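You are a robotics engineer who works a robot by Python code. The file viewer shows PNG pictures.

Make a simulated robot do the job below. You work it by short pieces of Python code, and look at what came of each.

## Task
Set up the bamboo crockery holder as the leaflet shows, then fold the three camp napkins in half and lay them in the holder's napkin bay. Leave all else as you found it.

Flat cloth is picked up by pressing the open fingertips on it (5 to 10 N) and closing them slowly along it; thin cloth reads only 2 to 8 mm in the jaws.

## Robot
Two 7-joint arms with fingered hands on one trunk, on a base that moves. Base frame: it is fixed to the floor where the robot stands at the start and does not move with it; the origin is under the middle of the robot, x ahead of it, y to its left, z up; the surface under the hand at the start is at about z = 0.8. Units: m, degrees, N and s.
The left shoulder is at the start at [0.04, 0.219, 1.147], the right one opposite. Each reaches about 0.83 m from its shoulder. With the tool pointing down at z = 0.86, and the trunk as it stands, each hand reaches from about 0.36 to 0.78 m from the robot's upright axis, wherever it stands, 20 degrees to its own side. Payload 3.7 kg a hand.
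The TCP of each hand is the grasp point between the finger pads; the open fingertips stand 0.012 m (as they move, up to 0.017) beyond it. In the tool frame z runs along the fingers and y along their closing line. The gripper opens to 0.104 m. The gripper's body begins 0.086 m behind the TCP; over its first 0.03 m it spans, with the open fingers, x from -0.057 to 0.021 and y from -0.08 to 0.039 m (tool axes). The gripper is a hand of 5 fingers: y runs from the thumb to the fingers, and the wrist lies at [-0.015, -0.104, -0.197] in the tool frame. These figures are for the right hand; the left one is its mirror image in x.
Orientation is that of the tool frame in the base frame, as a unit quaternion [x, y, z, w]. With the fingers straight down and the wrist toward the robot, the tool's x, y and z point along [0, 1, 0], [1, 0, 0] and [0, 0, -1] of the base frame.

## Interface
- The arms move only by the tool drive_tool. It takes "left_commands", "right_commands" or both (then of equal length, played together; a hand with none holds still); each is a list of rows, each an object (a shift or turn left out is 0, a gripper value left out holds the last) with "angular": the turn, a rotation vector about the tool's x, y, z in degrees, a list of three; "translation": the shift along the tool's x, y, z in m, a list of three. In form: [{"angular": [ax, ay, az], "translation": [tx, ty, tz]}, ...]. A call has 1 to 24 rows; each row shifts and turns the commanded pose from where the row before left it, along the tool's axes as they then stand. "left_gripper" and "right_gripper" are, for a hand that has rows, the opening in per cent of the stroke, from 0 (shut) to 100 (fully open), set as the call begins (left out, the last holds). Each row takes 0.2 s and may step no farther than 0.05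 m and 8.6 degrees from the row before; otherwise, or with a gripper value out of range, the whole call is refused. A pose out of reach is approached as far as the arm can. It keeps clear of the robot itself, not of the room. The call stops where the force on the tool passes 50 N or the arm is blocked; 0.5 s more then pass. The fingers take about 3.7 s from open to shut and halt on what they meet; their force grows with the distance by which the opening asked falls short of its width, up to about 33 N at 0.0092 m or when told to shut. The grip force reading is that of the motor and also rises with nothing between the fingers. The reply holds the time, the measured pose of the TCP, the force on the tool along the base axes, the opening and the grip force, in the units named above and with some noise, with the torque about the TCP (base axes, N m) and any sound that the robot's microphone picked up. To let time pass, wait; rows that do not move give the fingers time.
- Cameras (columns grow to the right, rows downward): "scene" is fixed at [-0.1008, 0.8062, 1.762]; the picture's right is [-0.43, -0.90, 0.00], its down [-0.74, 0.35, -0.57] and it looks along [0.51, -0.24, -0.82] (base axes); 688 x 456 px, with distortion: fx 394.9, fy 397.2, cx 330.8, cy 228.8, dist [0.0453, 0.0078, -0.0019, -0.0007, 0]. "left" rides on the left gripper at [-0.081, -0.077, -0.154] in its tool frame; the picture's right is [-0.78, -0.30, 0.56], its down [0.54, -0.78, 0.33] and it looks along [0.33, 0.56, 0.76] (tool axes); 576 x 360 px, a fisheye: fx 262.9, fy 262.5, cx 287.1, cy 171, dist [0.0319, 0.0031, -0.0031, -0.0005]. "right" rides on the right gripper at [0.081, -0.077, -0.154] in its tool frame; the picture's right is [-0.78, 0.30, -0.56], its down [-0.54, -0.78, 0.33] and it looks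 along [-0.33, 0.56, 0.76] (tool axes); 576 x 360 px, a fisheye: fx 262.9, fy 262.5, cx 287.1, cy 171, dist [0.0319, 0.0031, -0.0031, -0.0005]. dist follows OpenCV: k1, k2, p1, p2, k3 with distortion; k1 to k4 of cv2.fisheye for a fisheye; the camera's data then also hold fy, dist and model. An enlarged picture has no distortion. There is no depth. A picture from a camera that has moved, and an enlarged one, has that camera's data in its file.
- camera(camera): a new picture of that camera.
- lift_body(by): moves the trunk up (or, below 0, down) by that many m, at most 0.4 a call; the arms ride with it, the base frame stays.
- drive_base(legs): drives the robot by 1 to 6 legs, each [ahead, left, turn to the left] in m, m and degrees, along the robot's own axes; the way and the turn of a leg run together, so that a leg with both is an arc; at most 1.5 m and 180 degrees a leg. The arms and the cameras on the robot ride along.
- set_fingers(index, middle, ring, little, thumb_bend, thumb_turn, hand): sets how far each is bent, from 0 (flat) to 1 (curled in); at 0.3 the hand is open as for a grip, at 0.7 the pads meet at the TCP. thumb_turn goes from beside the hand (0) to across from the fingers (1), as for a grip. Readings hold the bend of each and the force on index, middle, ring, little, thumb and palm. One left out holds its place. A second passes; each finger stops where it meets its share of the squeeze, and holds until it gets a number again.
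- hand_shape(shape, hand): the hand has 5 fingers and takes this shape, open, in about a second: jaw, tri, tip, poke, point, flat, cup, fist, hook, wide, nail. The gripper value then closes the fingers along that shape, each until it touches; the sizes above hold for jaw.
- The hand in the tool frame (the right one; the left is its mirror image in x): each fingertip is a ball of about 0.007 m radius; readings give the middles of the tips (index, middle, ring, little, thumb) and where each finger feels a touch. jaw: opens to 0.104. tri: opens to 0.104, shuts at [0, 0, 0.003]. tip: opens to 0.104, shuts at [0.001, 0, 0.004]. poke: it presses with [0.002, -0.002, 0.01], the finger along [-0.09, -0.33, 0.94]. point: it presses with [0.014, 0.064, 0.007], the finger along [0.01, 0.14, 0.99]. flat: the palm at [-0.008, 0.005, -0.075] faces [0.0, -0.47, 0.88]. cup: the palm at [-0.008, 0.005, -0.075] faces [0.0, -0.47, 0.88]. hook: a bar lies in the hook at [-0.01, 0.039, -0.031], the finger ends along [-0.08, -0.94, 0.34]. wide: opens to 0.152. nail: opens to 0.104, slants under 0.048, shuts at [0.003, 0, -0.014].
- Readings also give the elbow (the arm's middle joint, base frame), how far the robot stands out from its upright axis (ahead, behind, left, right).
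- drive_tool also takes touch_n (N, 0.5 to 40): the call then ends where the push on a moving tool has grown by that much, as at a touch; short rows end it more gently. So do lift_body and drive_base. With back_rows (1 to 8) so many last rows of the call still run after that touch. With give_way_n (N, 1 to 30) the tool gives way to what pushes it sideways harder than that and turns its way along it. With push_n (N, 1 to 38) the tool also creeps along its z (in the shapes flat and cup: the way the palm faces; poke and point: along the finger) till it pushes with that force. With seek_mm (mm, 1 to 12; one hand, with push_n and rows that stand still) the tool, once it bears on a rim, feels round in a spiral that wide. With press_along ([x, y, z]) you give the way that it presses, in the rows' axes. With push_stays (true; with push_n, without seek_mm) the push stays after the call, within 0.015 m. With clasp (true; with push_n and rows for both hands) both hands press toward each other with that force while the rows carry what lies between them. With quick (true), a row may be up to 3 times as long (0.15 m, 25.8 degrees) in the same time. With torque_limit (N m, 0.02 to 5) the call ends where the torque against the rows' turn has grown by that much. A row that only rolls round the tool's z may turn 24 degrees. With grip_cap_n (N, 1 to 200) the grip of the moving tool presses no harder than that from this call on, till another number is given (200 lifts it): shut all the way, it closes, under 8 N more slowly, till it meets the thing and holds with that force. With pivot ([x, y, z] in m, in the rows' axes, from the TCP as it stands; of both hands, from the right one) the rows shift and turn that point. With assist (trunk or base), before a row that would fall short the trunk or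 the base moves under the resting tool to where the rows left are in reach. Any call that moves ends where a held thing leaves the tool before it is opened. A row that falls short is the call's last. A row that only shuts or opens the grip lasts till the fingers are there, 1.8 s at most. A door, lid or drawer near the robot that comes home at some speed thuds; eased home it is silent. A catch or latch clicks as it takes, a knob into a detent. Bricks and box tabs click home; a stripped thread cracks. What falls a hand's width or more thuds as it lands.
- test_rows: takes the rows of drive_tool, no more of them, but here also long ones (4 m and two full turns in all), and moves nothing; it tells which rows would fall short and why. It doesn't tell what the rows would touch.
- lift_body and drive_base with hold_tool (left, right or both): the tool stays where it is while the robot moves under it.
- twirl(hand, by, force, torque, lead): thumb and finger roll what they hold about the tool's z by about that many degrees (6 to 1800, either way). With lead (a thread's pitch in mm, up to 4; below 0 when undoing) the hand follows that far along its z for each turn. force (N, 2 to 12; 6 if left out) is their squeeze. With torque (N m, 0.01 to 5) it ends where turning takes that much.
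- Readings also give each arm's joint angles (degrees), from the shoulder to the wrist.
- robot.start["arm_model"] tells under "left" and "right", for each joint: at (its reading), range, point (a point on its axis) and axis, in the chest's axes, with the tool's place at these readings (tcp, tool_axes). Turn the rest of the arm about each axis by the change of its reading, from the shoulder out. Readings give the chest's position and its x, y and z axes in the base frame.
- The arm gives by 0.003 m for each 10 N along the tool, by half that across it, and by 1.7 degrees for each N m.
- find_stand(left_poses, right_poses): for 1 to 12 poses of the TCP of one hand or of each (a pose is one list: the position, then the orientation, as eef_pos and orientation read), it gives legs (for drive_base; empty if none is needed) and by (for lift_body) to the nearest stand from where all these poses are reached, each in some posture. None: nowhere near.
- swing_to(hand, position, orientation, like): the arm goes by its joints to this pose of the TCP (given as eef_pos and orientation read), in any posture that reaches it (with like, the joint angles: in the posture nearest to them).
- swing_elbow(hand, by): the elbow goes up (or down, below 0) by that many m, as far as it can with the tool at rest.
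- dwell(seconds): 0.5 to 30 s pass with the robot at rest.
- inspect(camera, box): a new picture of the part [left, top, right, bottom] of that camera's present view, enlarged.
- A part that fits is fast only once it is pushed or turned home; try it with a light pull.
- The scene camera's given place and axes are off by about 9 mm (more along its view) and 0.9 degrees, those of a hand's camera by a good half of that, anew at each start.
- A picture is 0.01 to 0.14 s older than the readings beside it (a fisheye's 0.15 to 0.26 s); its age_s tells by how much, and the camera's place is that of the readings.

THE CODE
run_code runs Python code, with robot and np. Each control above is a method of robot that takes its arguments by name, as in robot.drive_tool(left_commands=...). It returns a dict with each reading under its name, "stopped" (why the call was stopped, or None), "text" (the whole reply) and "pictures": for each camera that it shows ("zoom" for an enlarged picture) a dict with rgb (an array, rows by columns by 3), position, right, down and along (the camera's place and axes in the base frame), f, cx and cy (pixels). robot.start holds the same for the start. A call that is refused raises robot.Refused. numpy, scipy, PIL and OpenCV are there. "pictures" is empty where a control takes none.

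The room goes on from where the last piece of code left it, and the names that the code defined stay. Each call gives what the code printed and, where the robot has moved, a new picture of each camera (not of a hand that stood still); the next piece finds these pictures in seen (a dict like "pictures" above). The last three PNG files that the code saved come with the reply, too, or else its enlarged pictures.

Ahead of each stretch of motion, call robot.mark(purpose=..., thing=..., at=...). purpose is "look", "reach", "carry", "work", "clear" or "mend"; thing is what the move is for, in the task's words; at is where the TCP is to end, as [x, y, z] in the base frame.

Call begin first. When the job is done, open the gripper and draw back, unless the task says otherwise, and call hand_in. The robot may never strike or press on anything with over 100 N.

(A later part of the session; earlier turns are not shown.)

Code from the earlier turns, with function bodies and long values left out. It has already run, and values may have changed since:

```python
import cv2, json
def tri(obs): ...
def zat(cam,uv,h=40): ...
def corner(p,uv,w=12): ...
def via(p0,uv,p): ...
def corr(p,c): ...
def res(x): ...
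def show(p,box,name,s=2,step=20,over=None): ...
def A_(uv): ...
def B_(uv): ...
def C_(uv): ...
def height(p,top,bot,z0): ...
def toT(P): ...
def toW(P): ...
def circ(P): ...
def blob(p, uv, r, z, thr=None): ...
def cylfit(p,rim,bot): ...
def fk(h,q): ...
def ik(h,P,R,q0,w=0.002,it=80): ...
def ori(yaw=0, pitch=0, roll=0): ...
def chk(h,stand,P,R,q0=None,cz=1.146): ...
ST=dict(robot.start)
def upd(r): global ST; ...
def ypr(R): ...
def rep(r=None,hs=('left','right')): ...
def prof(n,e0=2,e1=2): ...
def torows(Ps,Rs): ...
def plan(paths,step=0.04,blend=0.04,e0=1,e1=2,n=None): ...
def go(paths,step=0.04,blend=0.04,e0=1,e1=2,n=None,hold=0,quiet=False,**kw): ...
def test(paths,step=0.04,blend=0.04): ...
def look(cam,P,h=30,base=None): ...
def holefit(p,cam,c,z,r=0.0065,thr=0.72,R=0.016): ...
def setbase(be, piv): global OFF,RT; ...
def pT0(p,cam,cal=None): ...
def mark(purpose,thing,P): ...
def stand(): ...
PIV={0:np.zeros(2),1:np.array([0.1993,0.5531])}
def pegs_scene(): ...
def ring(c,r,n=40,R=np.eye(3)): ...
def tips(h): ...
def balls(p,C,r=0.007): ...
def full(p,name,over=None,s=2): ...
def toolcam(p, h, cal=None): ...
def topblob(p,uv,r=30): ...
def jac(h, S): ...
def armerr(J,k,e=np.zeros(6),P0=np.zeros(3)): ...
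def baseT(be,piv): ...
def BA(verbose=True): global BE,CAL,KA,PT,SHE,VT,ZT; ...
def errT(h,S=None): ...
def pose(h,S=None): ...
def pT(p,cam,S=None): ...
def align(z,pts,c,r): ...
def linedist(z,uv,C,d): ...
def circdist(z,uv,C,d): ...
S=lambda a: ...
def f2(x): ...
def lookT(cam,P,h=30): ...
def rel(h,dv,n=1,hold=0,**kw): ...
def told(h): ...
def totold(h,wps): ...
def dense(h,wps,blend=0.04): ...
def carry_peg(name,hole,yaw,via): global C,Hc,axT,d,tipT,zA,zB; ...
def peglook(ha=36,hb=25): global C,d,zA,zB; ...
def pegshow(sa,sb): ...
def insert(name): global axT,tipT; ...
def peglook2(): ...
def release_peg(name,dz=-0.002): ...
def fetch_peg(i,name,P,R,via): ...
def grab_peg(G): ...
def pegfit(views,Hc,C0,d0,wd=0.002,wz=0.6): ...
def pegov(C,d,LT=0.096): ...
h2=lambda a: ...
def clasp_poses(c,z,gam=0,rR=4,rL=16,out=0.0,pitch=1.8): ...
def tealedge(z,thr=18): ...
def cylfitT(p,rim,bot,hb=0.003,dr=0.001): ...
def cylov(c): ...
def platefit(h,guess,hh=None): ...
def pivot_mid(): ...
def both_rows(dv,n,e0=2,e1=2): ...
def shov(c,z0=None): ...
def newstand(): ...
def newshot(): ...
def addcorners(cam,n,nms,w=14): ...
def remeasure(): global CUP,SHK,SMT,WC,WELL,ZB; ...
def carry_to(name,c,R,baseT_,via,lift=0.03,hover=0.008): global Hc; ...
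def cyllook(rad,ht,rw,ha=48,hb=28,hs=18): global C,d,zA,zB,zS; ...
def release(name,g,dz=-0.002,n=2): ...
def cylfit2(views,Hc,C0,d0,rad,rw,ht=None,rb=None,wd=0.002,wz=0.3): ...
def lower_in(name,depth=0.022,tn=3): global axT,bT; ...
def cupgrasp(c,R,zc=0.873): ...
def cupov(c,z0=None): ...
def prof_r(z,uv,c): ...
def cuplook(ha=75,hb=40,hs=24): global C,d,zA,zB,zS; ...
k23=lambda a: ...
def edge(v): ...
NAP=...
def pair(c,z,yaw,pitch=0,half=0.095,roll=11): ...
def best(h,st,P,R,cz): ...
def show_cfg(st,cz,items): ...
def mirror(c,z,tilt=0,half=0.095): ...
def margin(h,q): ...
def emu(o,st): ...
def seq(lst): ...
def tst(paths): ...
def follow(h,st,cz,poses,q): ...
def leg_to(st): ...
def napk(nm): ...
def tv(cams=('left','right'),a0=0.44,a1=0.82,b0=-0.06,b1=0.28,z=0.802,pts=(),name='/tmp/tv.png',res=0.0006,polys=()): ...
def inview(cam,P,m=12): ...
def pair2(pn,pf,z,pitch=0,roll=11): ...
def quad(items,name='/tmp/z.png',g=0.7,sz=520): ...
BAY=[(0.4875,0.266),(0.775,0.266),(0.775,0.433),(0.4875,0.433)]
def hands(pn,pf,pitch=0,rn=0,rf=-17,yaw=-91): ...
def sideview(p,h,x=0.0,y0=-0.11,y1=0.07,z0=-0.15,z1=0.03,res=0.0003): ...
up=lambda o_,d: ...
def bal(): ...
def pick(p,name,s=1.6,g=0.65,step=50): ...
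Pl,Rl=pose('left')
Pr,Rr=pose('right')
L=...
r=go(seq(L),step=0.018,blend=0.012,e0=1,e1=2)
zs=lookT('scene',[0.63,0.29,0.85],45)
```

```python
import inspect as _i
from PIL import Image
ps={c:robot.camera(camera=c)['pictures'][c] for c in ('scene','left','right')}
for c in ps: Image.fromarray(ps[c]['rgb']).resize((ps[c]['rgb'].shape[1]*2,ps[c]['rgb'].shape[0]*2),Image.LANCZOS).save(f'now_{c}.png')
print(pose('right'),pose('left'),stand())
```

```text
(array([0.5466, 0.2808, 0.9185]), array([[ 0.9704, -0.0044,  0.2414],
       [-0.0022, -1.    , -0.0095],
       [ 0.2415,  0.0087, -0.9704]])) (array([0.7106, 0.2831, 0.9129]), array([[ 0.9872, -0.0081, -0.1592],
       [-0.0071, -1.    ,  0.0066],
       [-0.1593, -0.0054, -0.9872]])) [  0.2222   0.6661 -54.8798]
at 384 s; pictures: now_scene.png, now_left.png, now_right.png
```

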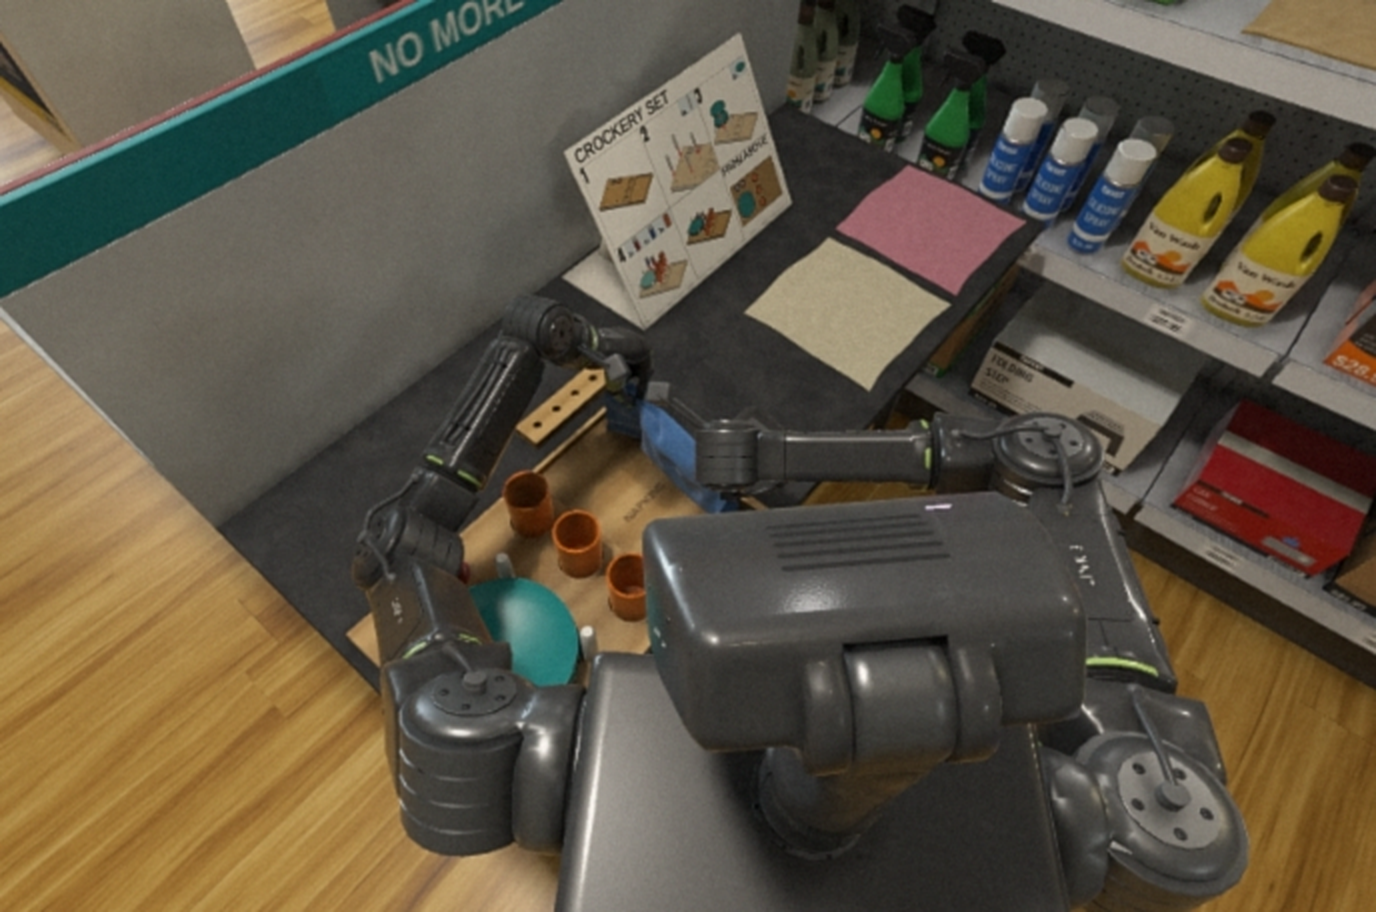

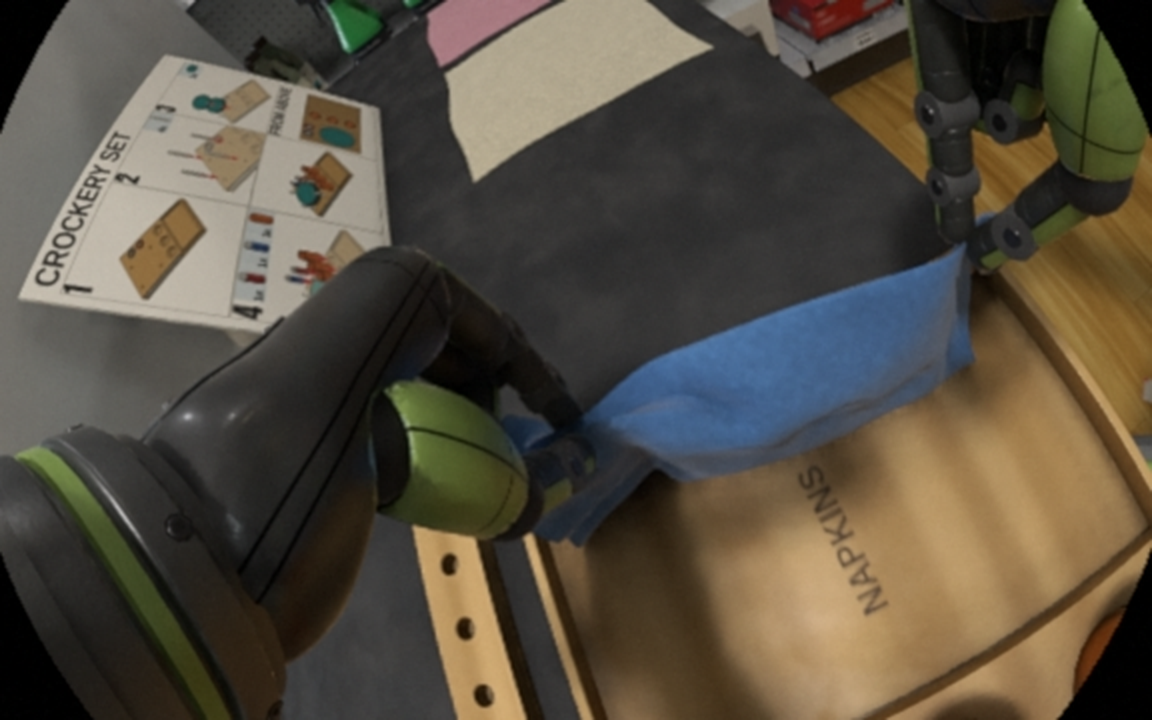

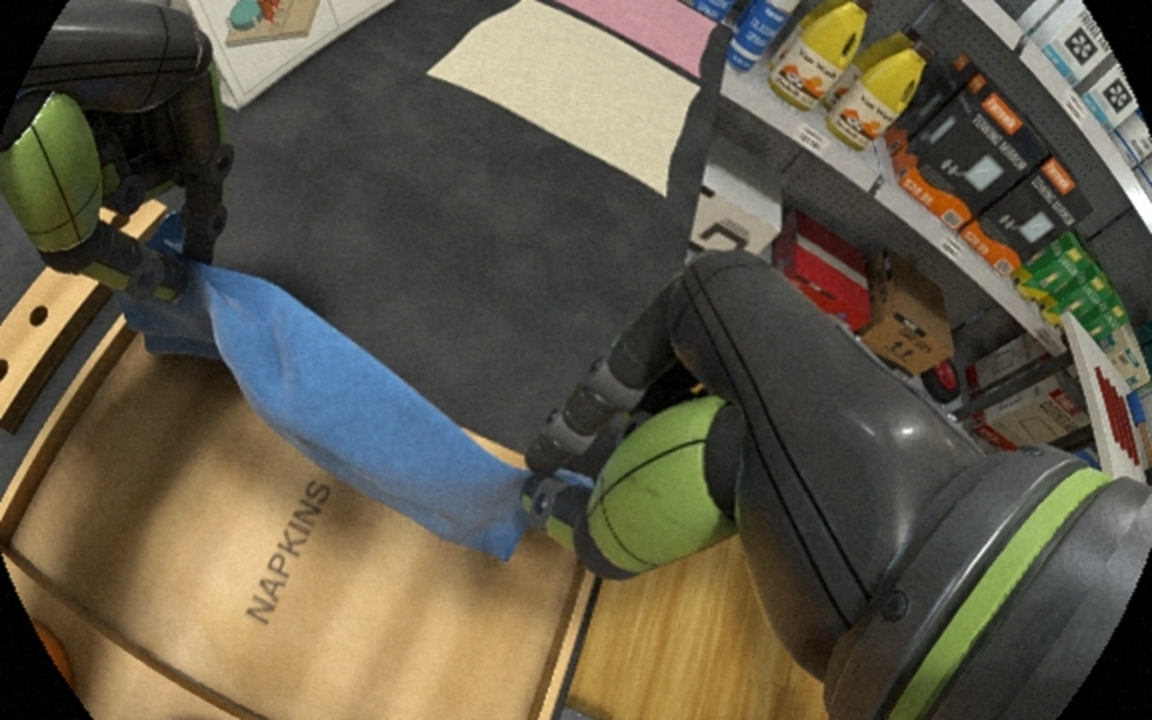

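```python
mark('carry','blue napkin into the napkin bay',(0.545,0.380,0.828))
o1=hands((0.546,0.33,0.872),(0.711,0.328,0.868),2,rn=14,rf=-9,yaw=-90)
o2=hands((0.545,0.380,0.829),(0.711,0.375,0.828),4,rn=14,rf=-9,yaw=-90)
r=go(seq([o1,o2]),step=0.02,blend=0.03)
tv(a0=0.45,a1=0.82,b0=0.22,b1=0.47,z=0.815,polys=[BAY],res=0.0005)
```

```text
stopped: None t 386.5 {"left joints allow a turn about the tool's z of": [100.0, -120.0], "right joints allow a turn about the tool's z of": [270.0, -60.0]}
left P [0.7107 0.375  0.8285] ypr [-89.8   3.8  -8.9] F [ 0.3 -0.6  0.5] T [ 0.09  0.01 -0.03] gap 0.0106 gf 12.1 ff [0.0, 0.0, 0.0, 0.0, 0.1, 0.0] q [27.8, 43.0, -29.2, 89.9, 67.5, -58.9, -15.1]
right P [0.5449 0.3806 0.8294] ypr [-89.9   3.7  14.1] F [ 0.7  0.1 -0.3] T [-0.05  0.07 -0.03] gap 0.0055 gf 12.3 ff [0.0, 0.0, 0.0, 0.0, 0.1, 0.0] q [64.9, -5.0, -101.8, 92.2, -152.6, 103.0, -41.4]
at 387 s; pictures: scene, right, left, tv.png
```

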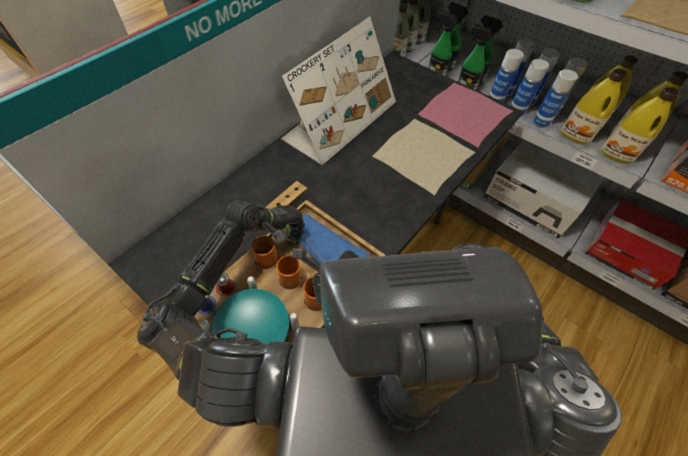

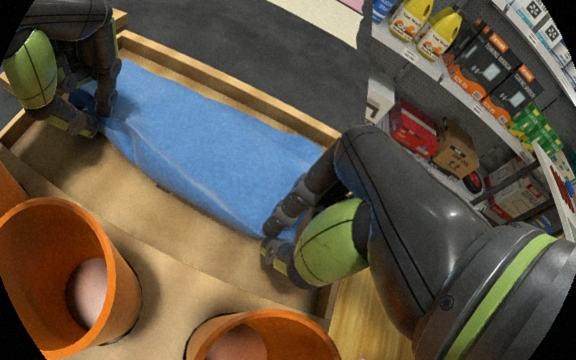

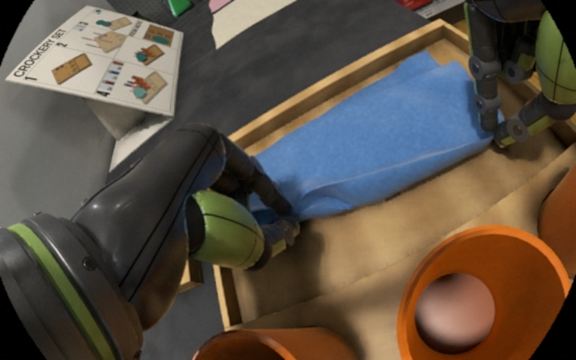

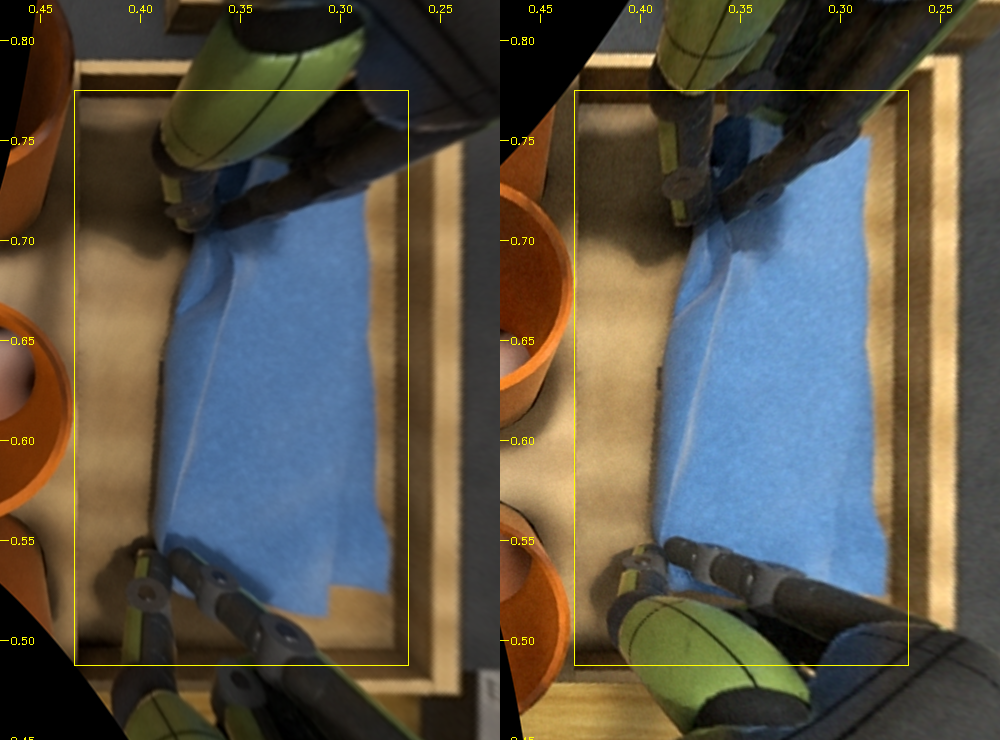

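```python
quad([('left',(0.535,0.33,0.815),70),('right',(0.73,0.33,0.815),70),('left',(0.63,0.33,0.815),120),('right',(0.63,0.33,0.815),120)],g=0.9,sz=600)
print(tips('left')[[0,4]],tips('right')[[0,4]])
```

```text
[[0.7094 0.3645 0.8262]
 [0.7095 0.3801 0.8276]] [[0.548  0.3867 0.8287]
 [0.5432 0.3977 0.8258]]
at 387 s; pictures: z.png
```

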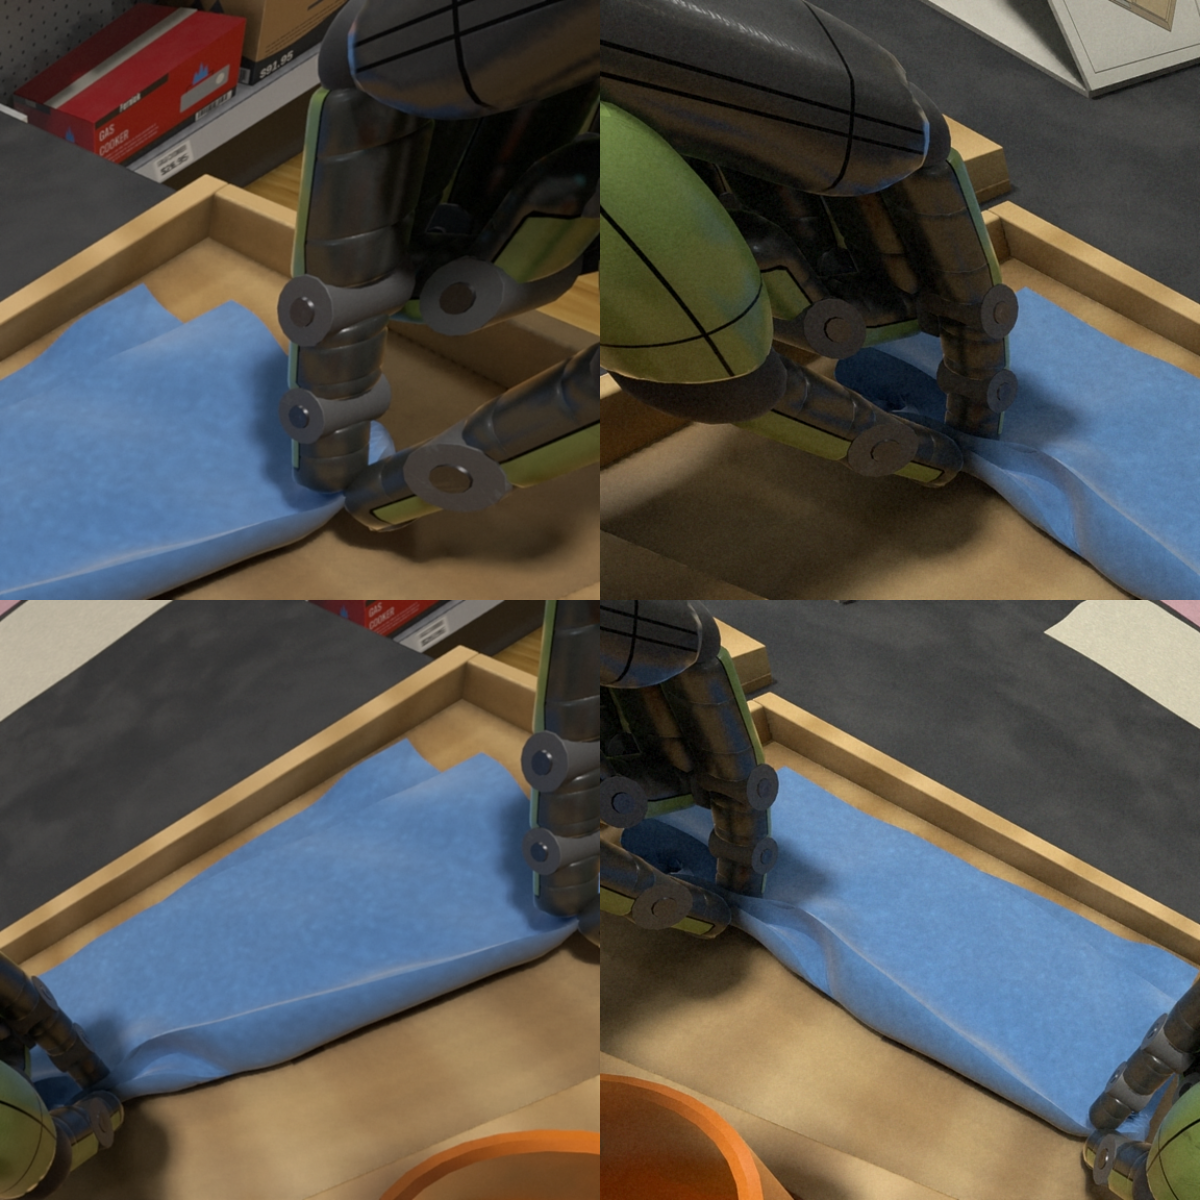

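```python
o3=hands((0.545,0.381,0.826),(0.712,0.388,0.826),4,rn=14,rf=-9,yaw=-90)
r=go(seq([o3]),step=0.008,quiet=True);print(r['stopped'])
mark('clear','blue napkin',(0.543,0.385,0.90))
o4=hands((0.544,0.384,0.838),(0.713,0.391,0.838),4,rn=14,rf=-9,yaw=-90)
r=go(seq([o4]),n=5,left_gripper=26,right_gripper=24)
o5=hands((0.543,0.380,0.905),(0.716,0.384,0.905),2,rn=12,rf=-9,yaw=-90)
r=go(seq([o5]),step=0.02)
tv(a0=0.45,a1=0.82,b0=0.22,b1=0.47,z=0.815,polys=[BAY],res=0.0005)
```

```text
None
stopped: None t 388.9 {"left joints allow a turn about the tool's z of": [140.0, -110.0], "right joints allow a turn about the tool's z of": [270.0, -60.0]}
left P [0.7129 0.3904 0.8378] ypr [-90.3   4.4  -9.1] F [ 0.4 -0.4  0.3] T [ 0.06  0.04 -0.04] gap 0.0295 gf 0.0 ff [0.1, 0.1, 0.1, 0.1, 0.0, 0.0] q [25.8, 45.8, -27.4, 92.7, 70.0, -58.8, -15.8]
right P [0.5436 0.3843 0.838 ] ypr [-89.8   4.3  13.8] F [ 0.8  0.2 -0.4] T [-0.06  0.07 -0.05] gap 0.0245 gf 0.0 ff [0.0, 0.2, 0.0, 0.1, 0.0, 0.0] q [65.7, -5.5, -101.6, 93.2, -152.0, 104.8, -41.2]
stopped: None t 390.3 {"left joints allow a turn about the tool's z of": [150.0, -180.0], "right joints allow a turn about the tool's z of": [270.0, -170.0]}
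left P [0.7157 0.384  0.9051] ypr [-90.    1.8  -9.3] F [ 0.1 -0.4  0.6] T [ 0.08  0.01 -0.03] gap 0.0295 gf 0.1 ff [0.0, 0.0, 0.0, 0.0, 0.0, 0.1] q [34.4, 47.1, -27.6, 96.1, 70.7, -69.4, -8.2]
right P [0.5434 0.3799 0.9056] ypr [-90.1   2.1  11.9] F [ 0.5  0.3 -0.3] T [-0.06  0.05 -0.03] gap 0.0245 gf 0.0 ff [0.0, 0.0, 0.0, 0.0, 0.1, 0.0] q [72.1, -4.7, -93.9, 98.0, -143.3, 110.7, -45.0]
at 390 s; pictures: scene, right, left, tv.png
```

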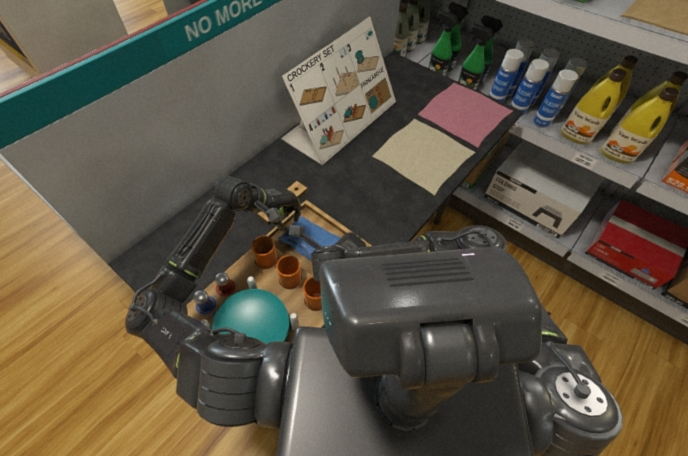

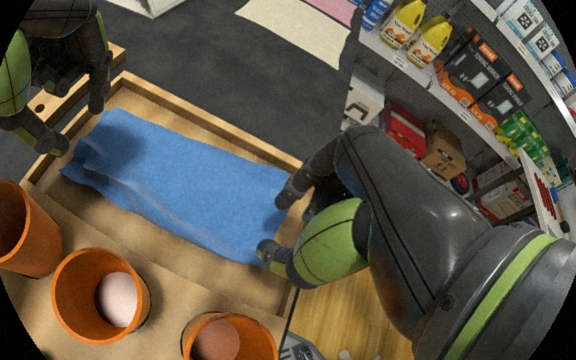

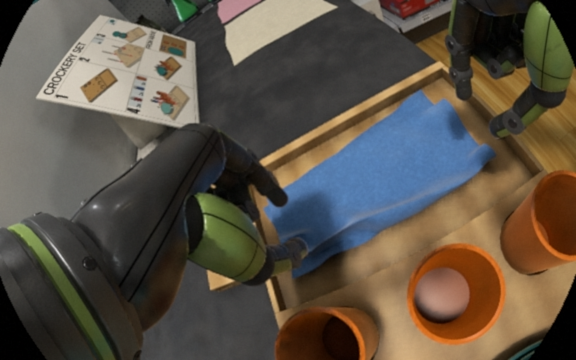

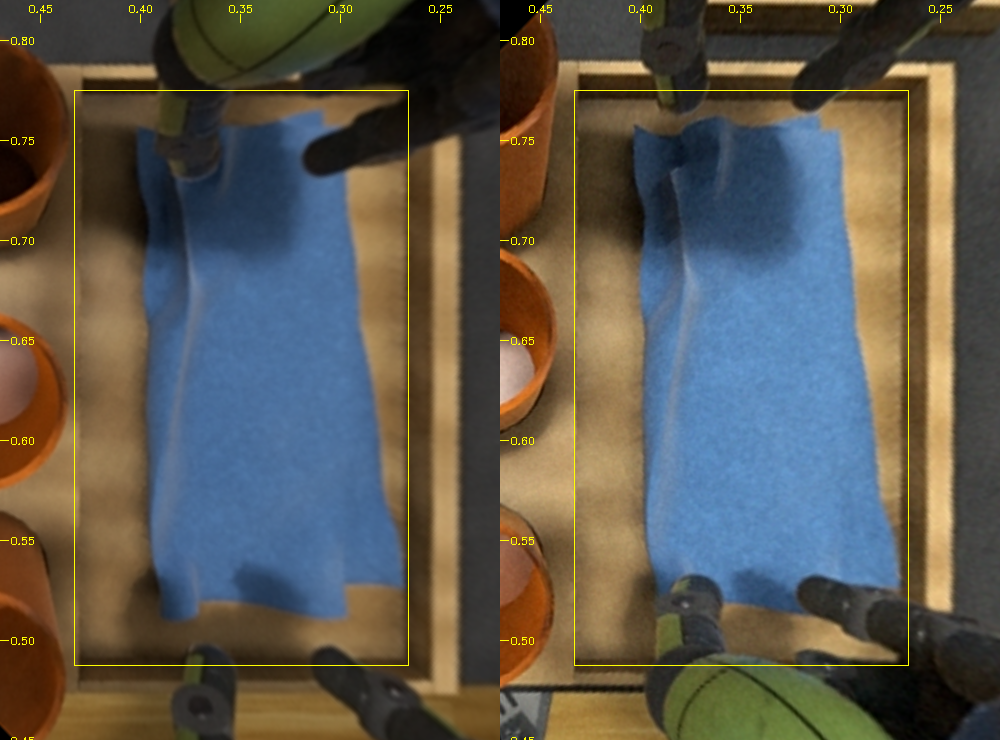

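```python
quad([('left',(0.535,0.335,0.812),60),('right',(0.73,0.35,0.812),60),('left',(0.63,0.34,0.812),120),('right',(0.63,0.34,0.812),120)],g=0.9,sz=700)
```

```text
at 390 s; pictures: z.png
```

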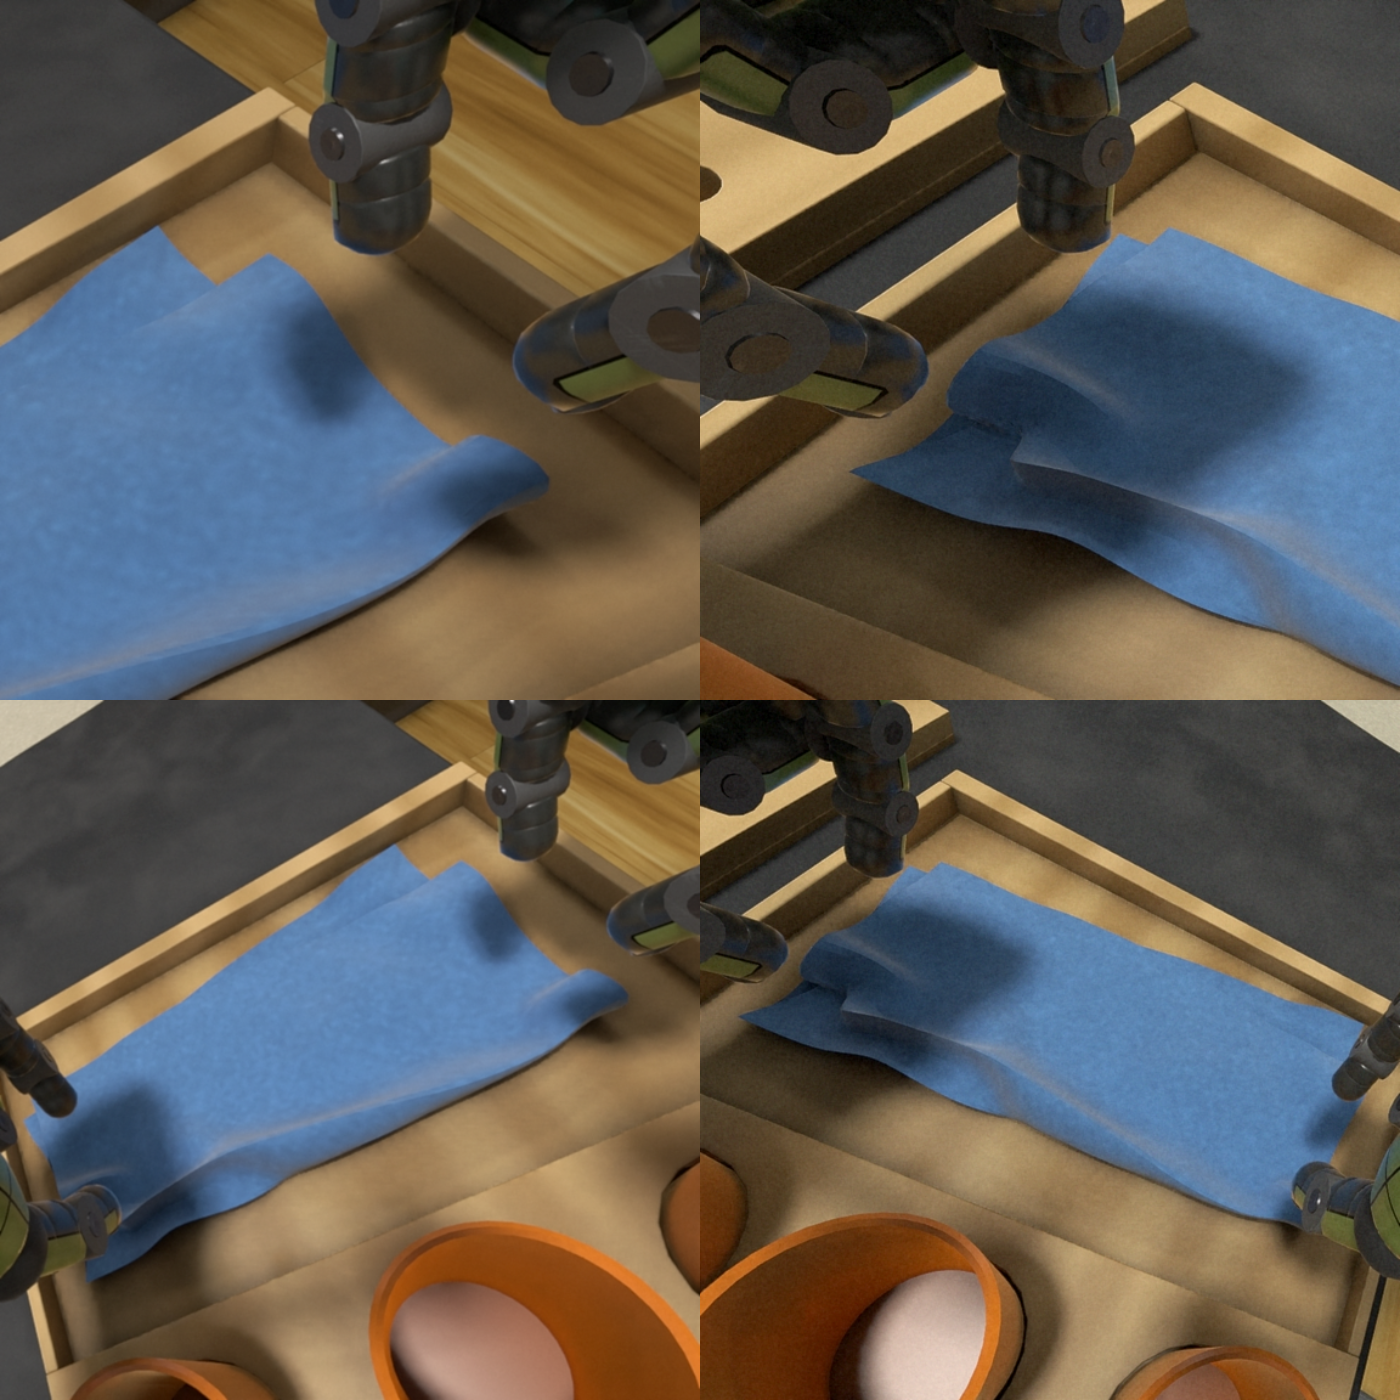

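```python
zA=lookT('left',(0.52,0.285,0.815),30);zB=lookT('right',(0.52,0.285,0.815),45)
mark('clear','blue napkin',(0.533,0.36,0.945))
o5=hands((0.533,0.355,0.94),(0.72,0.355,0.94),0,rn=4,rf=-6,yaw=-90)
r=go(seq([o5]),step=0.02,left_gripper=58,right_gripper=58)
zC=lookT('left',(0.52,0.285,0.815),30);zD=lookT('right',(0.52,0.285,0.815),45)
print([z['rgb'].shape for z in (zA,zB,zC,zD)])
def mosaic(zs,name='/tmp/m.png',sz=600,g=0.8):
    ims=[cv2.resize((255*(z['rgb']/255.)**g).astype(np.uint8),(sz,sz)) for z in zs]
    Image.fromarray(np.vstack([np.hstack(ims[i:i+2]) for i in range(0,len(ims),2)])).save(name)
mosaic([zA,zB,zC,zD])
tv(a0=0.45,a1=0.82,b0=0.22,b1=0.47,z=0.813,polys=[BAY],res=0.0005)
```

```text
stopped: None t 391.6 {"left joints allow a turn about the tool's z of": [100.0, -190.0], "right joints allow a turn about the tool's z of": [240.0, -110.0]}
left P [0.72   0.3554 0.9399] ypr [-90.1   0.1  -5.9] F [ 0.3 -0.5  0.6] T [ 0.1   0.02 -0.04] gap 0.059 gf 0.0 ff [0.0, 0.1, 0.0, 0.0, 0.0, 0.1] q [43.7, 43.2, -31.0, 93.8, 66.5, -75.5, -5.3]
right P [0.5332 0.3542 0.9395] ypr [-90.3  -0.1   3.9] F [ 0.3  0.3 -0.5] T [-0.08  0.04 -0.03] gap 0.06 gf 0.1 ff [0.0, 0.0, 0.1, 0.0, 0.1, 0.0] q [82.6, -3.3, -94.0, 95.3, -127.3, 109.3, -49.2]
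[(576, 576, 3), (576, 576, 3), (576, 576, 3), (576, 576, 3)]
at 392 s; pictures: scene, right, left, m.png, tv.png
```

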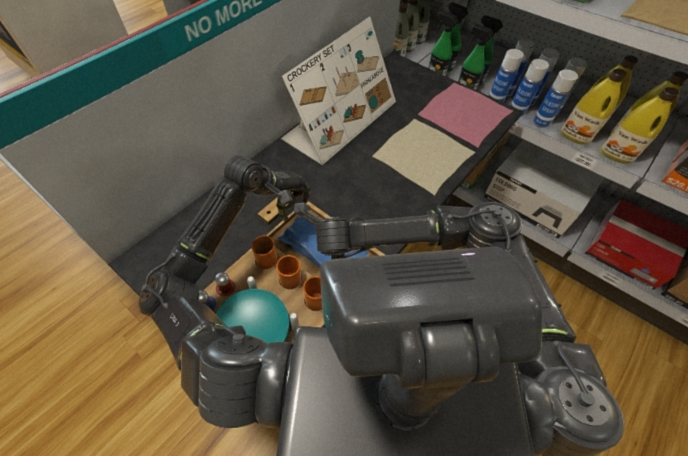

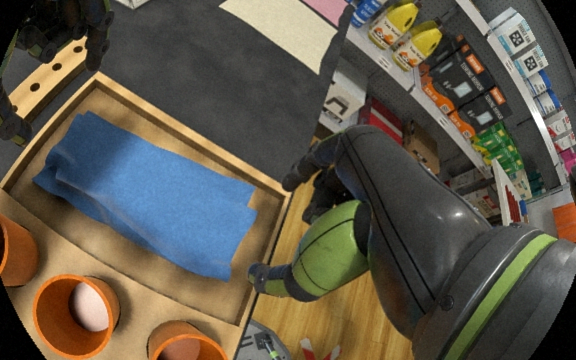

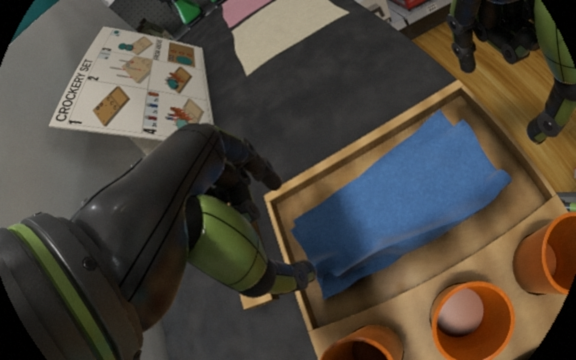

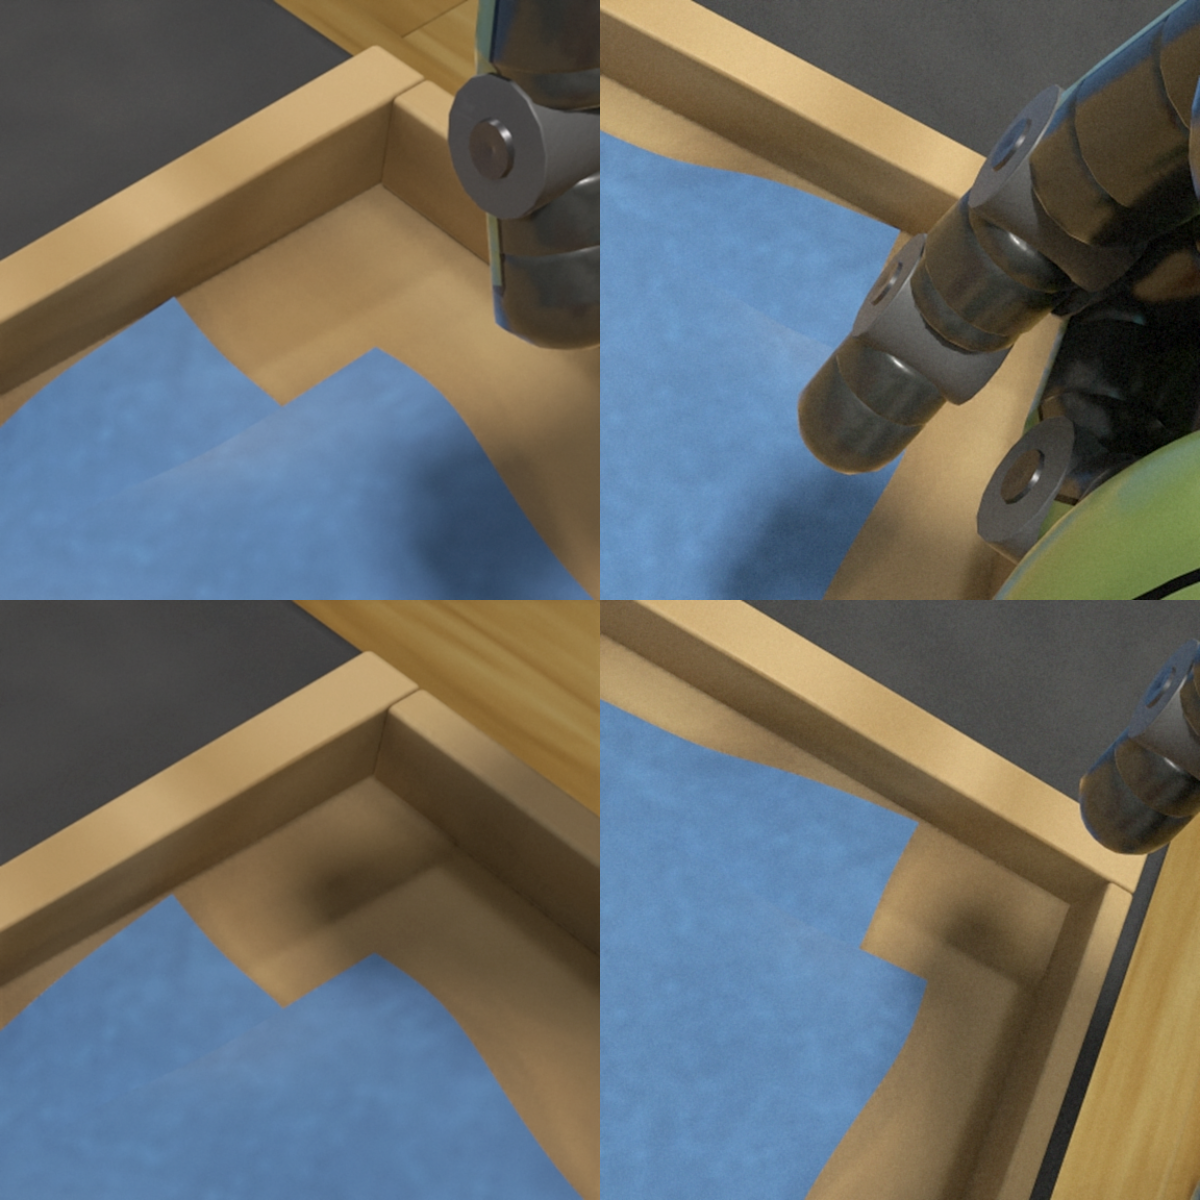

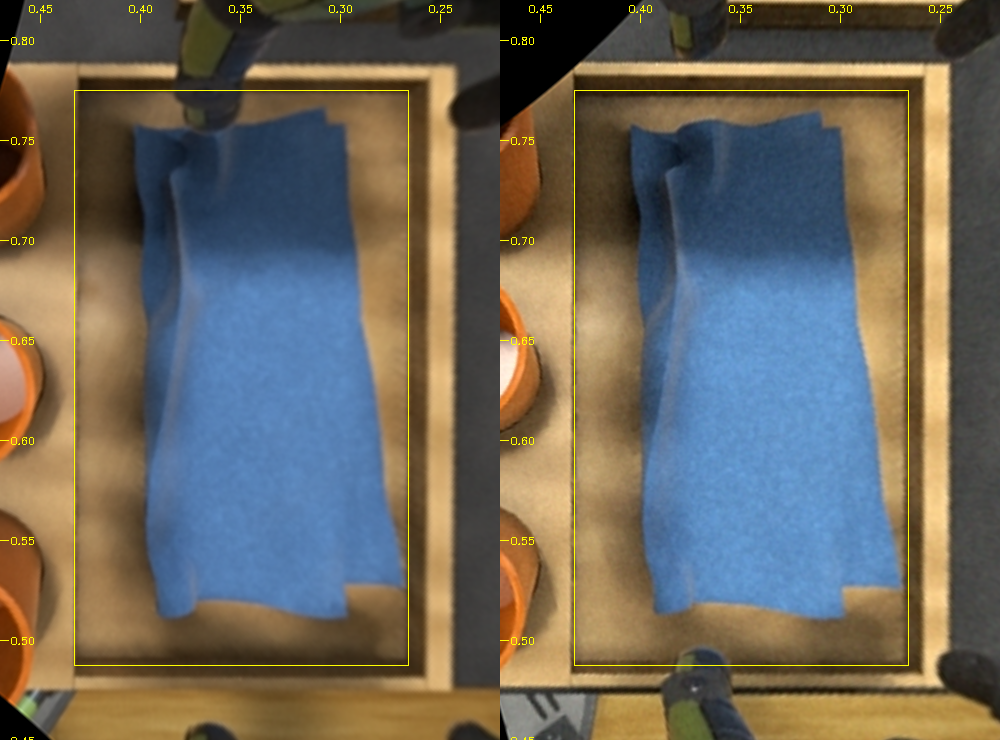

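```python
s=576/600
lo=tri([(zA,np.array([174,297])*s),(zC,np.array([175,295])*s),(zD,np.array([319,222])*s)])
hi=tri([(zA,np.array([376,348])*s),(zC,np.array([375,353])*s),(zD,np.array([327,379])*s)])
fl=tri([(zA,np.array([382,183])*s),(zC,np.array([374,173])*s),(zD,np.array([470,305])*s)])
print(lo,hi,fl,np.linalg.norm(lo[0]-hi[0]),sep='\n')
zE=lookT('left',(0.735,0.355,0.815),60);zF=lookT('right',(0.735,0.355,0.815),45)
zG=lookT('left',(0.53,0.37,0.815),35);zH=lookT('right',(0.53,0.37,0.815),50)
mosaic([zE,zF,zG,zH],g=0.6)
```

```text
(array([0.5258, 0.2696, 0.814 ]), [0.0009521050653641844, 0.0008613670796691637, 0.0010122611996224826])
(array([0.5121, 0.2987, 0.8149]), [0.0007760514053809074, 0.0008808406102442577, 0.0009616766885834697])
(array([0.4872, 0.2656, 0.8084]), [0.000690190416866332, 0.0007023257726410869, 0.0009498008953233488])
0.0321285286918299
at 392 s; pictures: m.png
```

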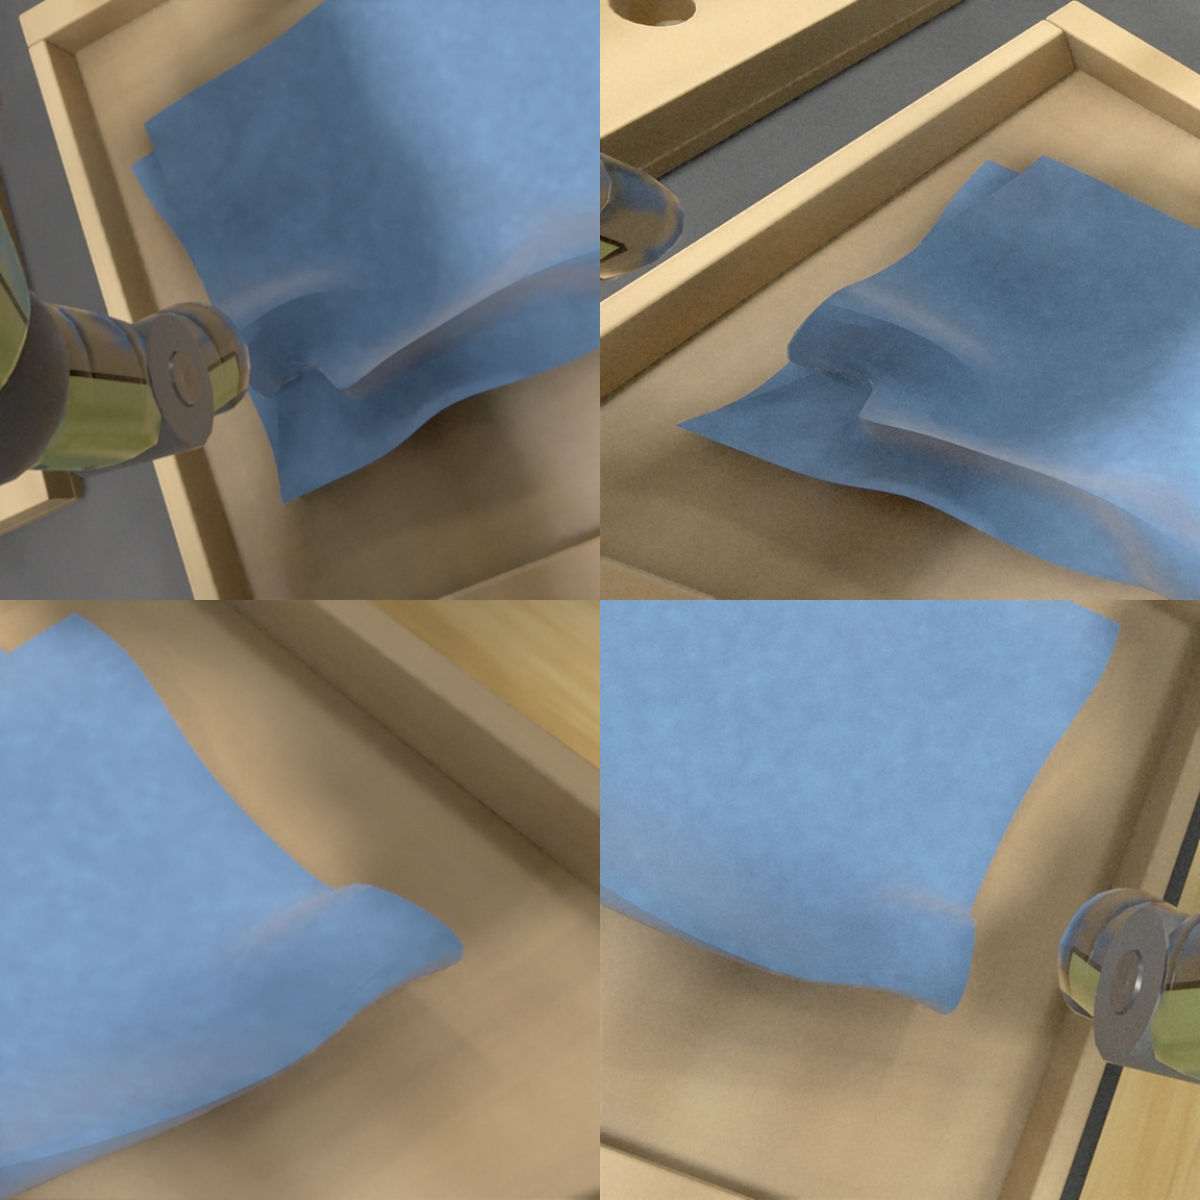

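```python
for nm,obs in dict(pleat=[(zE,(340,390)),(zF,(262,420))],fartip=[(zE,(284,502)),(zF,(78,426))],fup=[(zE,(146,125)),(zF,(444,156))],flo=[(zE,(132,166)),(zF,(387,160))],nfold=[(zG,(462,348)),(zH,(354,409))],hump=[(zG,(350,285)),(zH,(373,315))]).items():
    print(nm,tri([(z,np.array(uv)*s) for z,uv in obs]))
P,R=pose('right');print(((tips('right')-P)@R).round(4))
o=hands((0.514,0.343,0.838),(0.72,0.355,0.94),-0.3,rn=2,rf=-6,yaw=-90)
tl=(tips('right')-P)@R
print((o['right'][0]+tl@o['right'][1].T).round(4))
test({'right':[o['right']]})
```

```text
pleat (array([0.734 , 0.3868, 0.8113]), [0.00110419453675533, 0.0011041945367553127])
fartip (array([0.7568, 0.4042, 0.8141]), [0.0008063737826963545, 0.0008063737826964637])
fup (array([0.7608, 0.296 , 0.8038]), [0.000401143907963598, 0.00040114390796361436])
flo (array([0.7689, 0.3062, 0.8048]), [0.0007091096961839542, 0.0007091096961840463])
nfold (array([0.5132, 0.392 , 0.8144]), [0.0006725416263451365, 0.0006725416263452923])
hump (array([0.5167, 0.3739, 0.8127]), [0.00037319003573498823, 0.0003731900357350326])
[[-0.0002  0.0369  0.0038]
 [-0.0078 -0.0037 -0.0475]
 [-0.0255 -0.0069 -0.0558]
 [-0.0369 -0.008  -0.0622]
 [-0.0001 -0.0375  0.0038]]
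[[0.5139 0.3061 0.834 ]
 [0.5045 0.3465 0.8852]
 [0.4866 0.3496 0.8929]
 [0.475  0.3507 0.8989]
 [0.514  0.3805 0.8344]]
5 every row is in reach
right fingertips at the last pose, as now bent (base frame): [[0.333, 0.498, 0.835], [0.307, 0.53, 0.886], [0.29, 0.526, 0.895], [0.279, 0.521, 0.9], [0.301, 0.567, 0.837]]
at 392 s; pictures: scene
```

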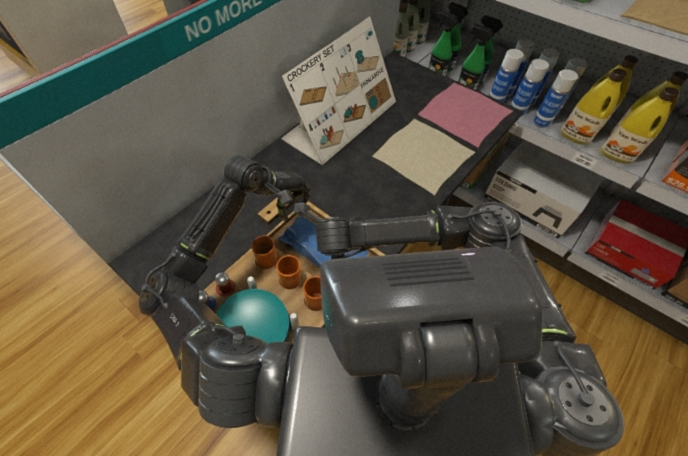

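```python
print([k for k in ST if 'elbow' in k or 'stand' in k or 'chest' in k])
for k in ST:
    if 'elbow' in k: print(k,toT(ST[k]))
    if 'stands' in k: print(k,ST[k])
def crest(nm,s_=4/9,d=0.025):
    C=np.array([PT[nm+'_'+c] for c in ('nl','fl','fr','nr')]) if nm+'_nr' in PT and nm+'_fr' in PT else NAP[nm]
    C=np.array(C)[:,:2];n_=C[3]+(C[0]-C[3])*s_;f_=C[2]+(C[1]-C[2])*s_;u=(f_-n_)/np.linalg.norm(f_-n_)
    return n_+u*d,f_-u*d,np.degrees(np.arctan2(u[1],u[0]))
print(crest('beige'),crest('pink'),[k for k in PT])
```

```text
['left_elbow', 'right_elbow', 'stands out', 'chest position', 'chest axes']
left_elbow [0.6948 0.735  1.0378]
right_elbow [0.2737 0.2741 1.1571]
stands out [0.6, 0.32, 0.51, 0.27]
(array([ 0.5198, -0.175 ]), array([ 0.7221, -0.1814]), np.float64(-1.8229545672084855)) (array([ 0.5189, -0.4477]), array([ 0.7206, -0.4541]), np.float64(-1.8200270473494875)) ['bayfr', 'beige_fl', 'beige_fr', 'beige_nl', 'beige_nr', 'bfr', 'blue_fl', 'blue_fr', 'blue_nl', 'blue_nr', 'h_fl', 'h_fr', 'h_nl', 'h_nr', 'leaf2', 'peg0', 'peg1', 'peg2', 'peg3', 'pink_fl', 'pink_nl', 'rack0', 'rack1', 'toph_fl', 'toph_fr', 'toph_nl']
at 392 s; pictures: none, as the robot has not moved
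```

```python
pn,pf,yw=crest('beige')
mark('reach','beige napkin',(pn[0],pn[1],0.815))
r=upd(robot.drive_base(legs=[leg_to((0.22,0.205,-55))]));print(r['stopped'],stand())
k=newstand();setbase(BE[k],PIV[k]);print(stand());rep(r)
C=[PT['beige_'+c] for c in ('nl','fl','fr','nr')]
tv(a0=0.45,a1=0.80,b0=-0.34,b1=0.0,z=0.803,pts=C+[pn,pf],res=0.0005)
```

```text
None [  0.2215   0.2125 -54.6798]
[  0.2215   0.2125 -54.6798]
stopped: None t 394.9 {}
left P [ 0.7176 -0.0986  0.9399] ypr [-89.9   0.1  -5.9] F [ 0.4 -0.4  0.6] T [ 0.11  0.02 -0.04] gap 0.059 gf 0.1 ff [0.1, 0.0, 0.0, 0.0, 0.0, 0.1] q [43.6, 43.2, -31.0, 93.8, 66.5, -75.5, -5.4]
right P [ 0.5302 -0.1003  0.9392] ypr [-90.1  -0.1   3.9] F [ 0.3  0.5 -0.2] T [-0.08  0.04 -0.02] gap 0.06 gf 0.0 ff [0.0, 0.0, 0.0, 0.0, 0.0, 0.1] q [82.5, -3.4, -94.0, 95.2, -127.4, 109.3, -49.2]
at 395 s; pictures: scene, right, left, tv.png
```

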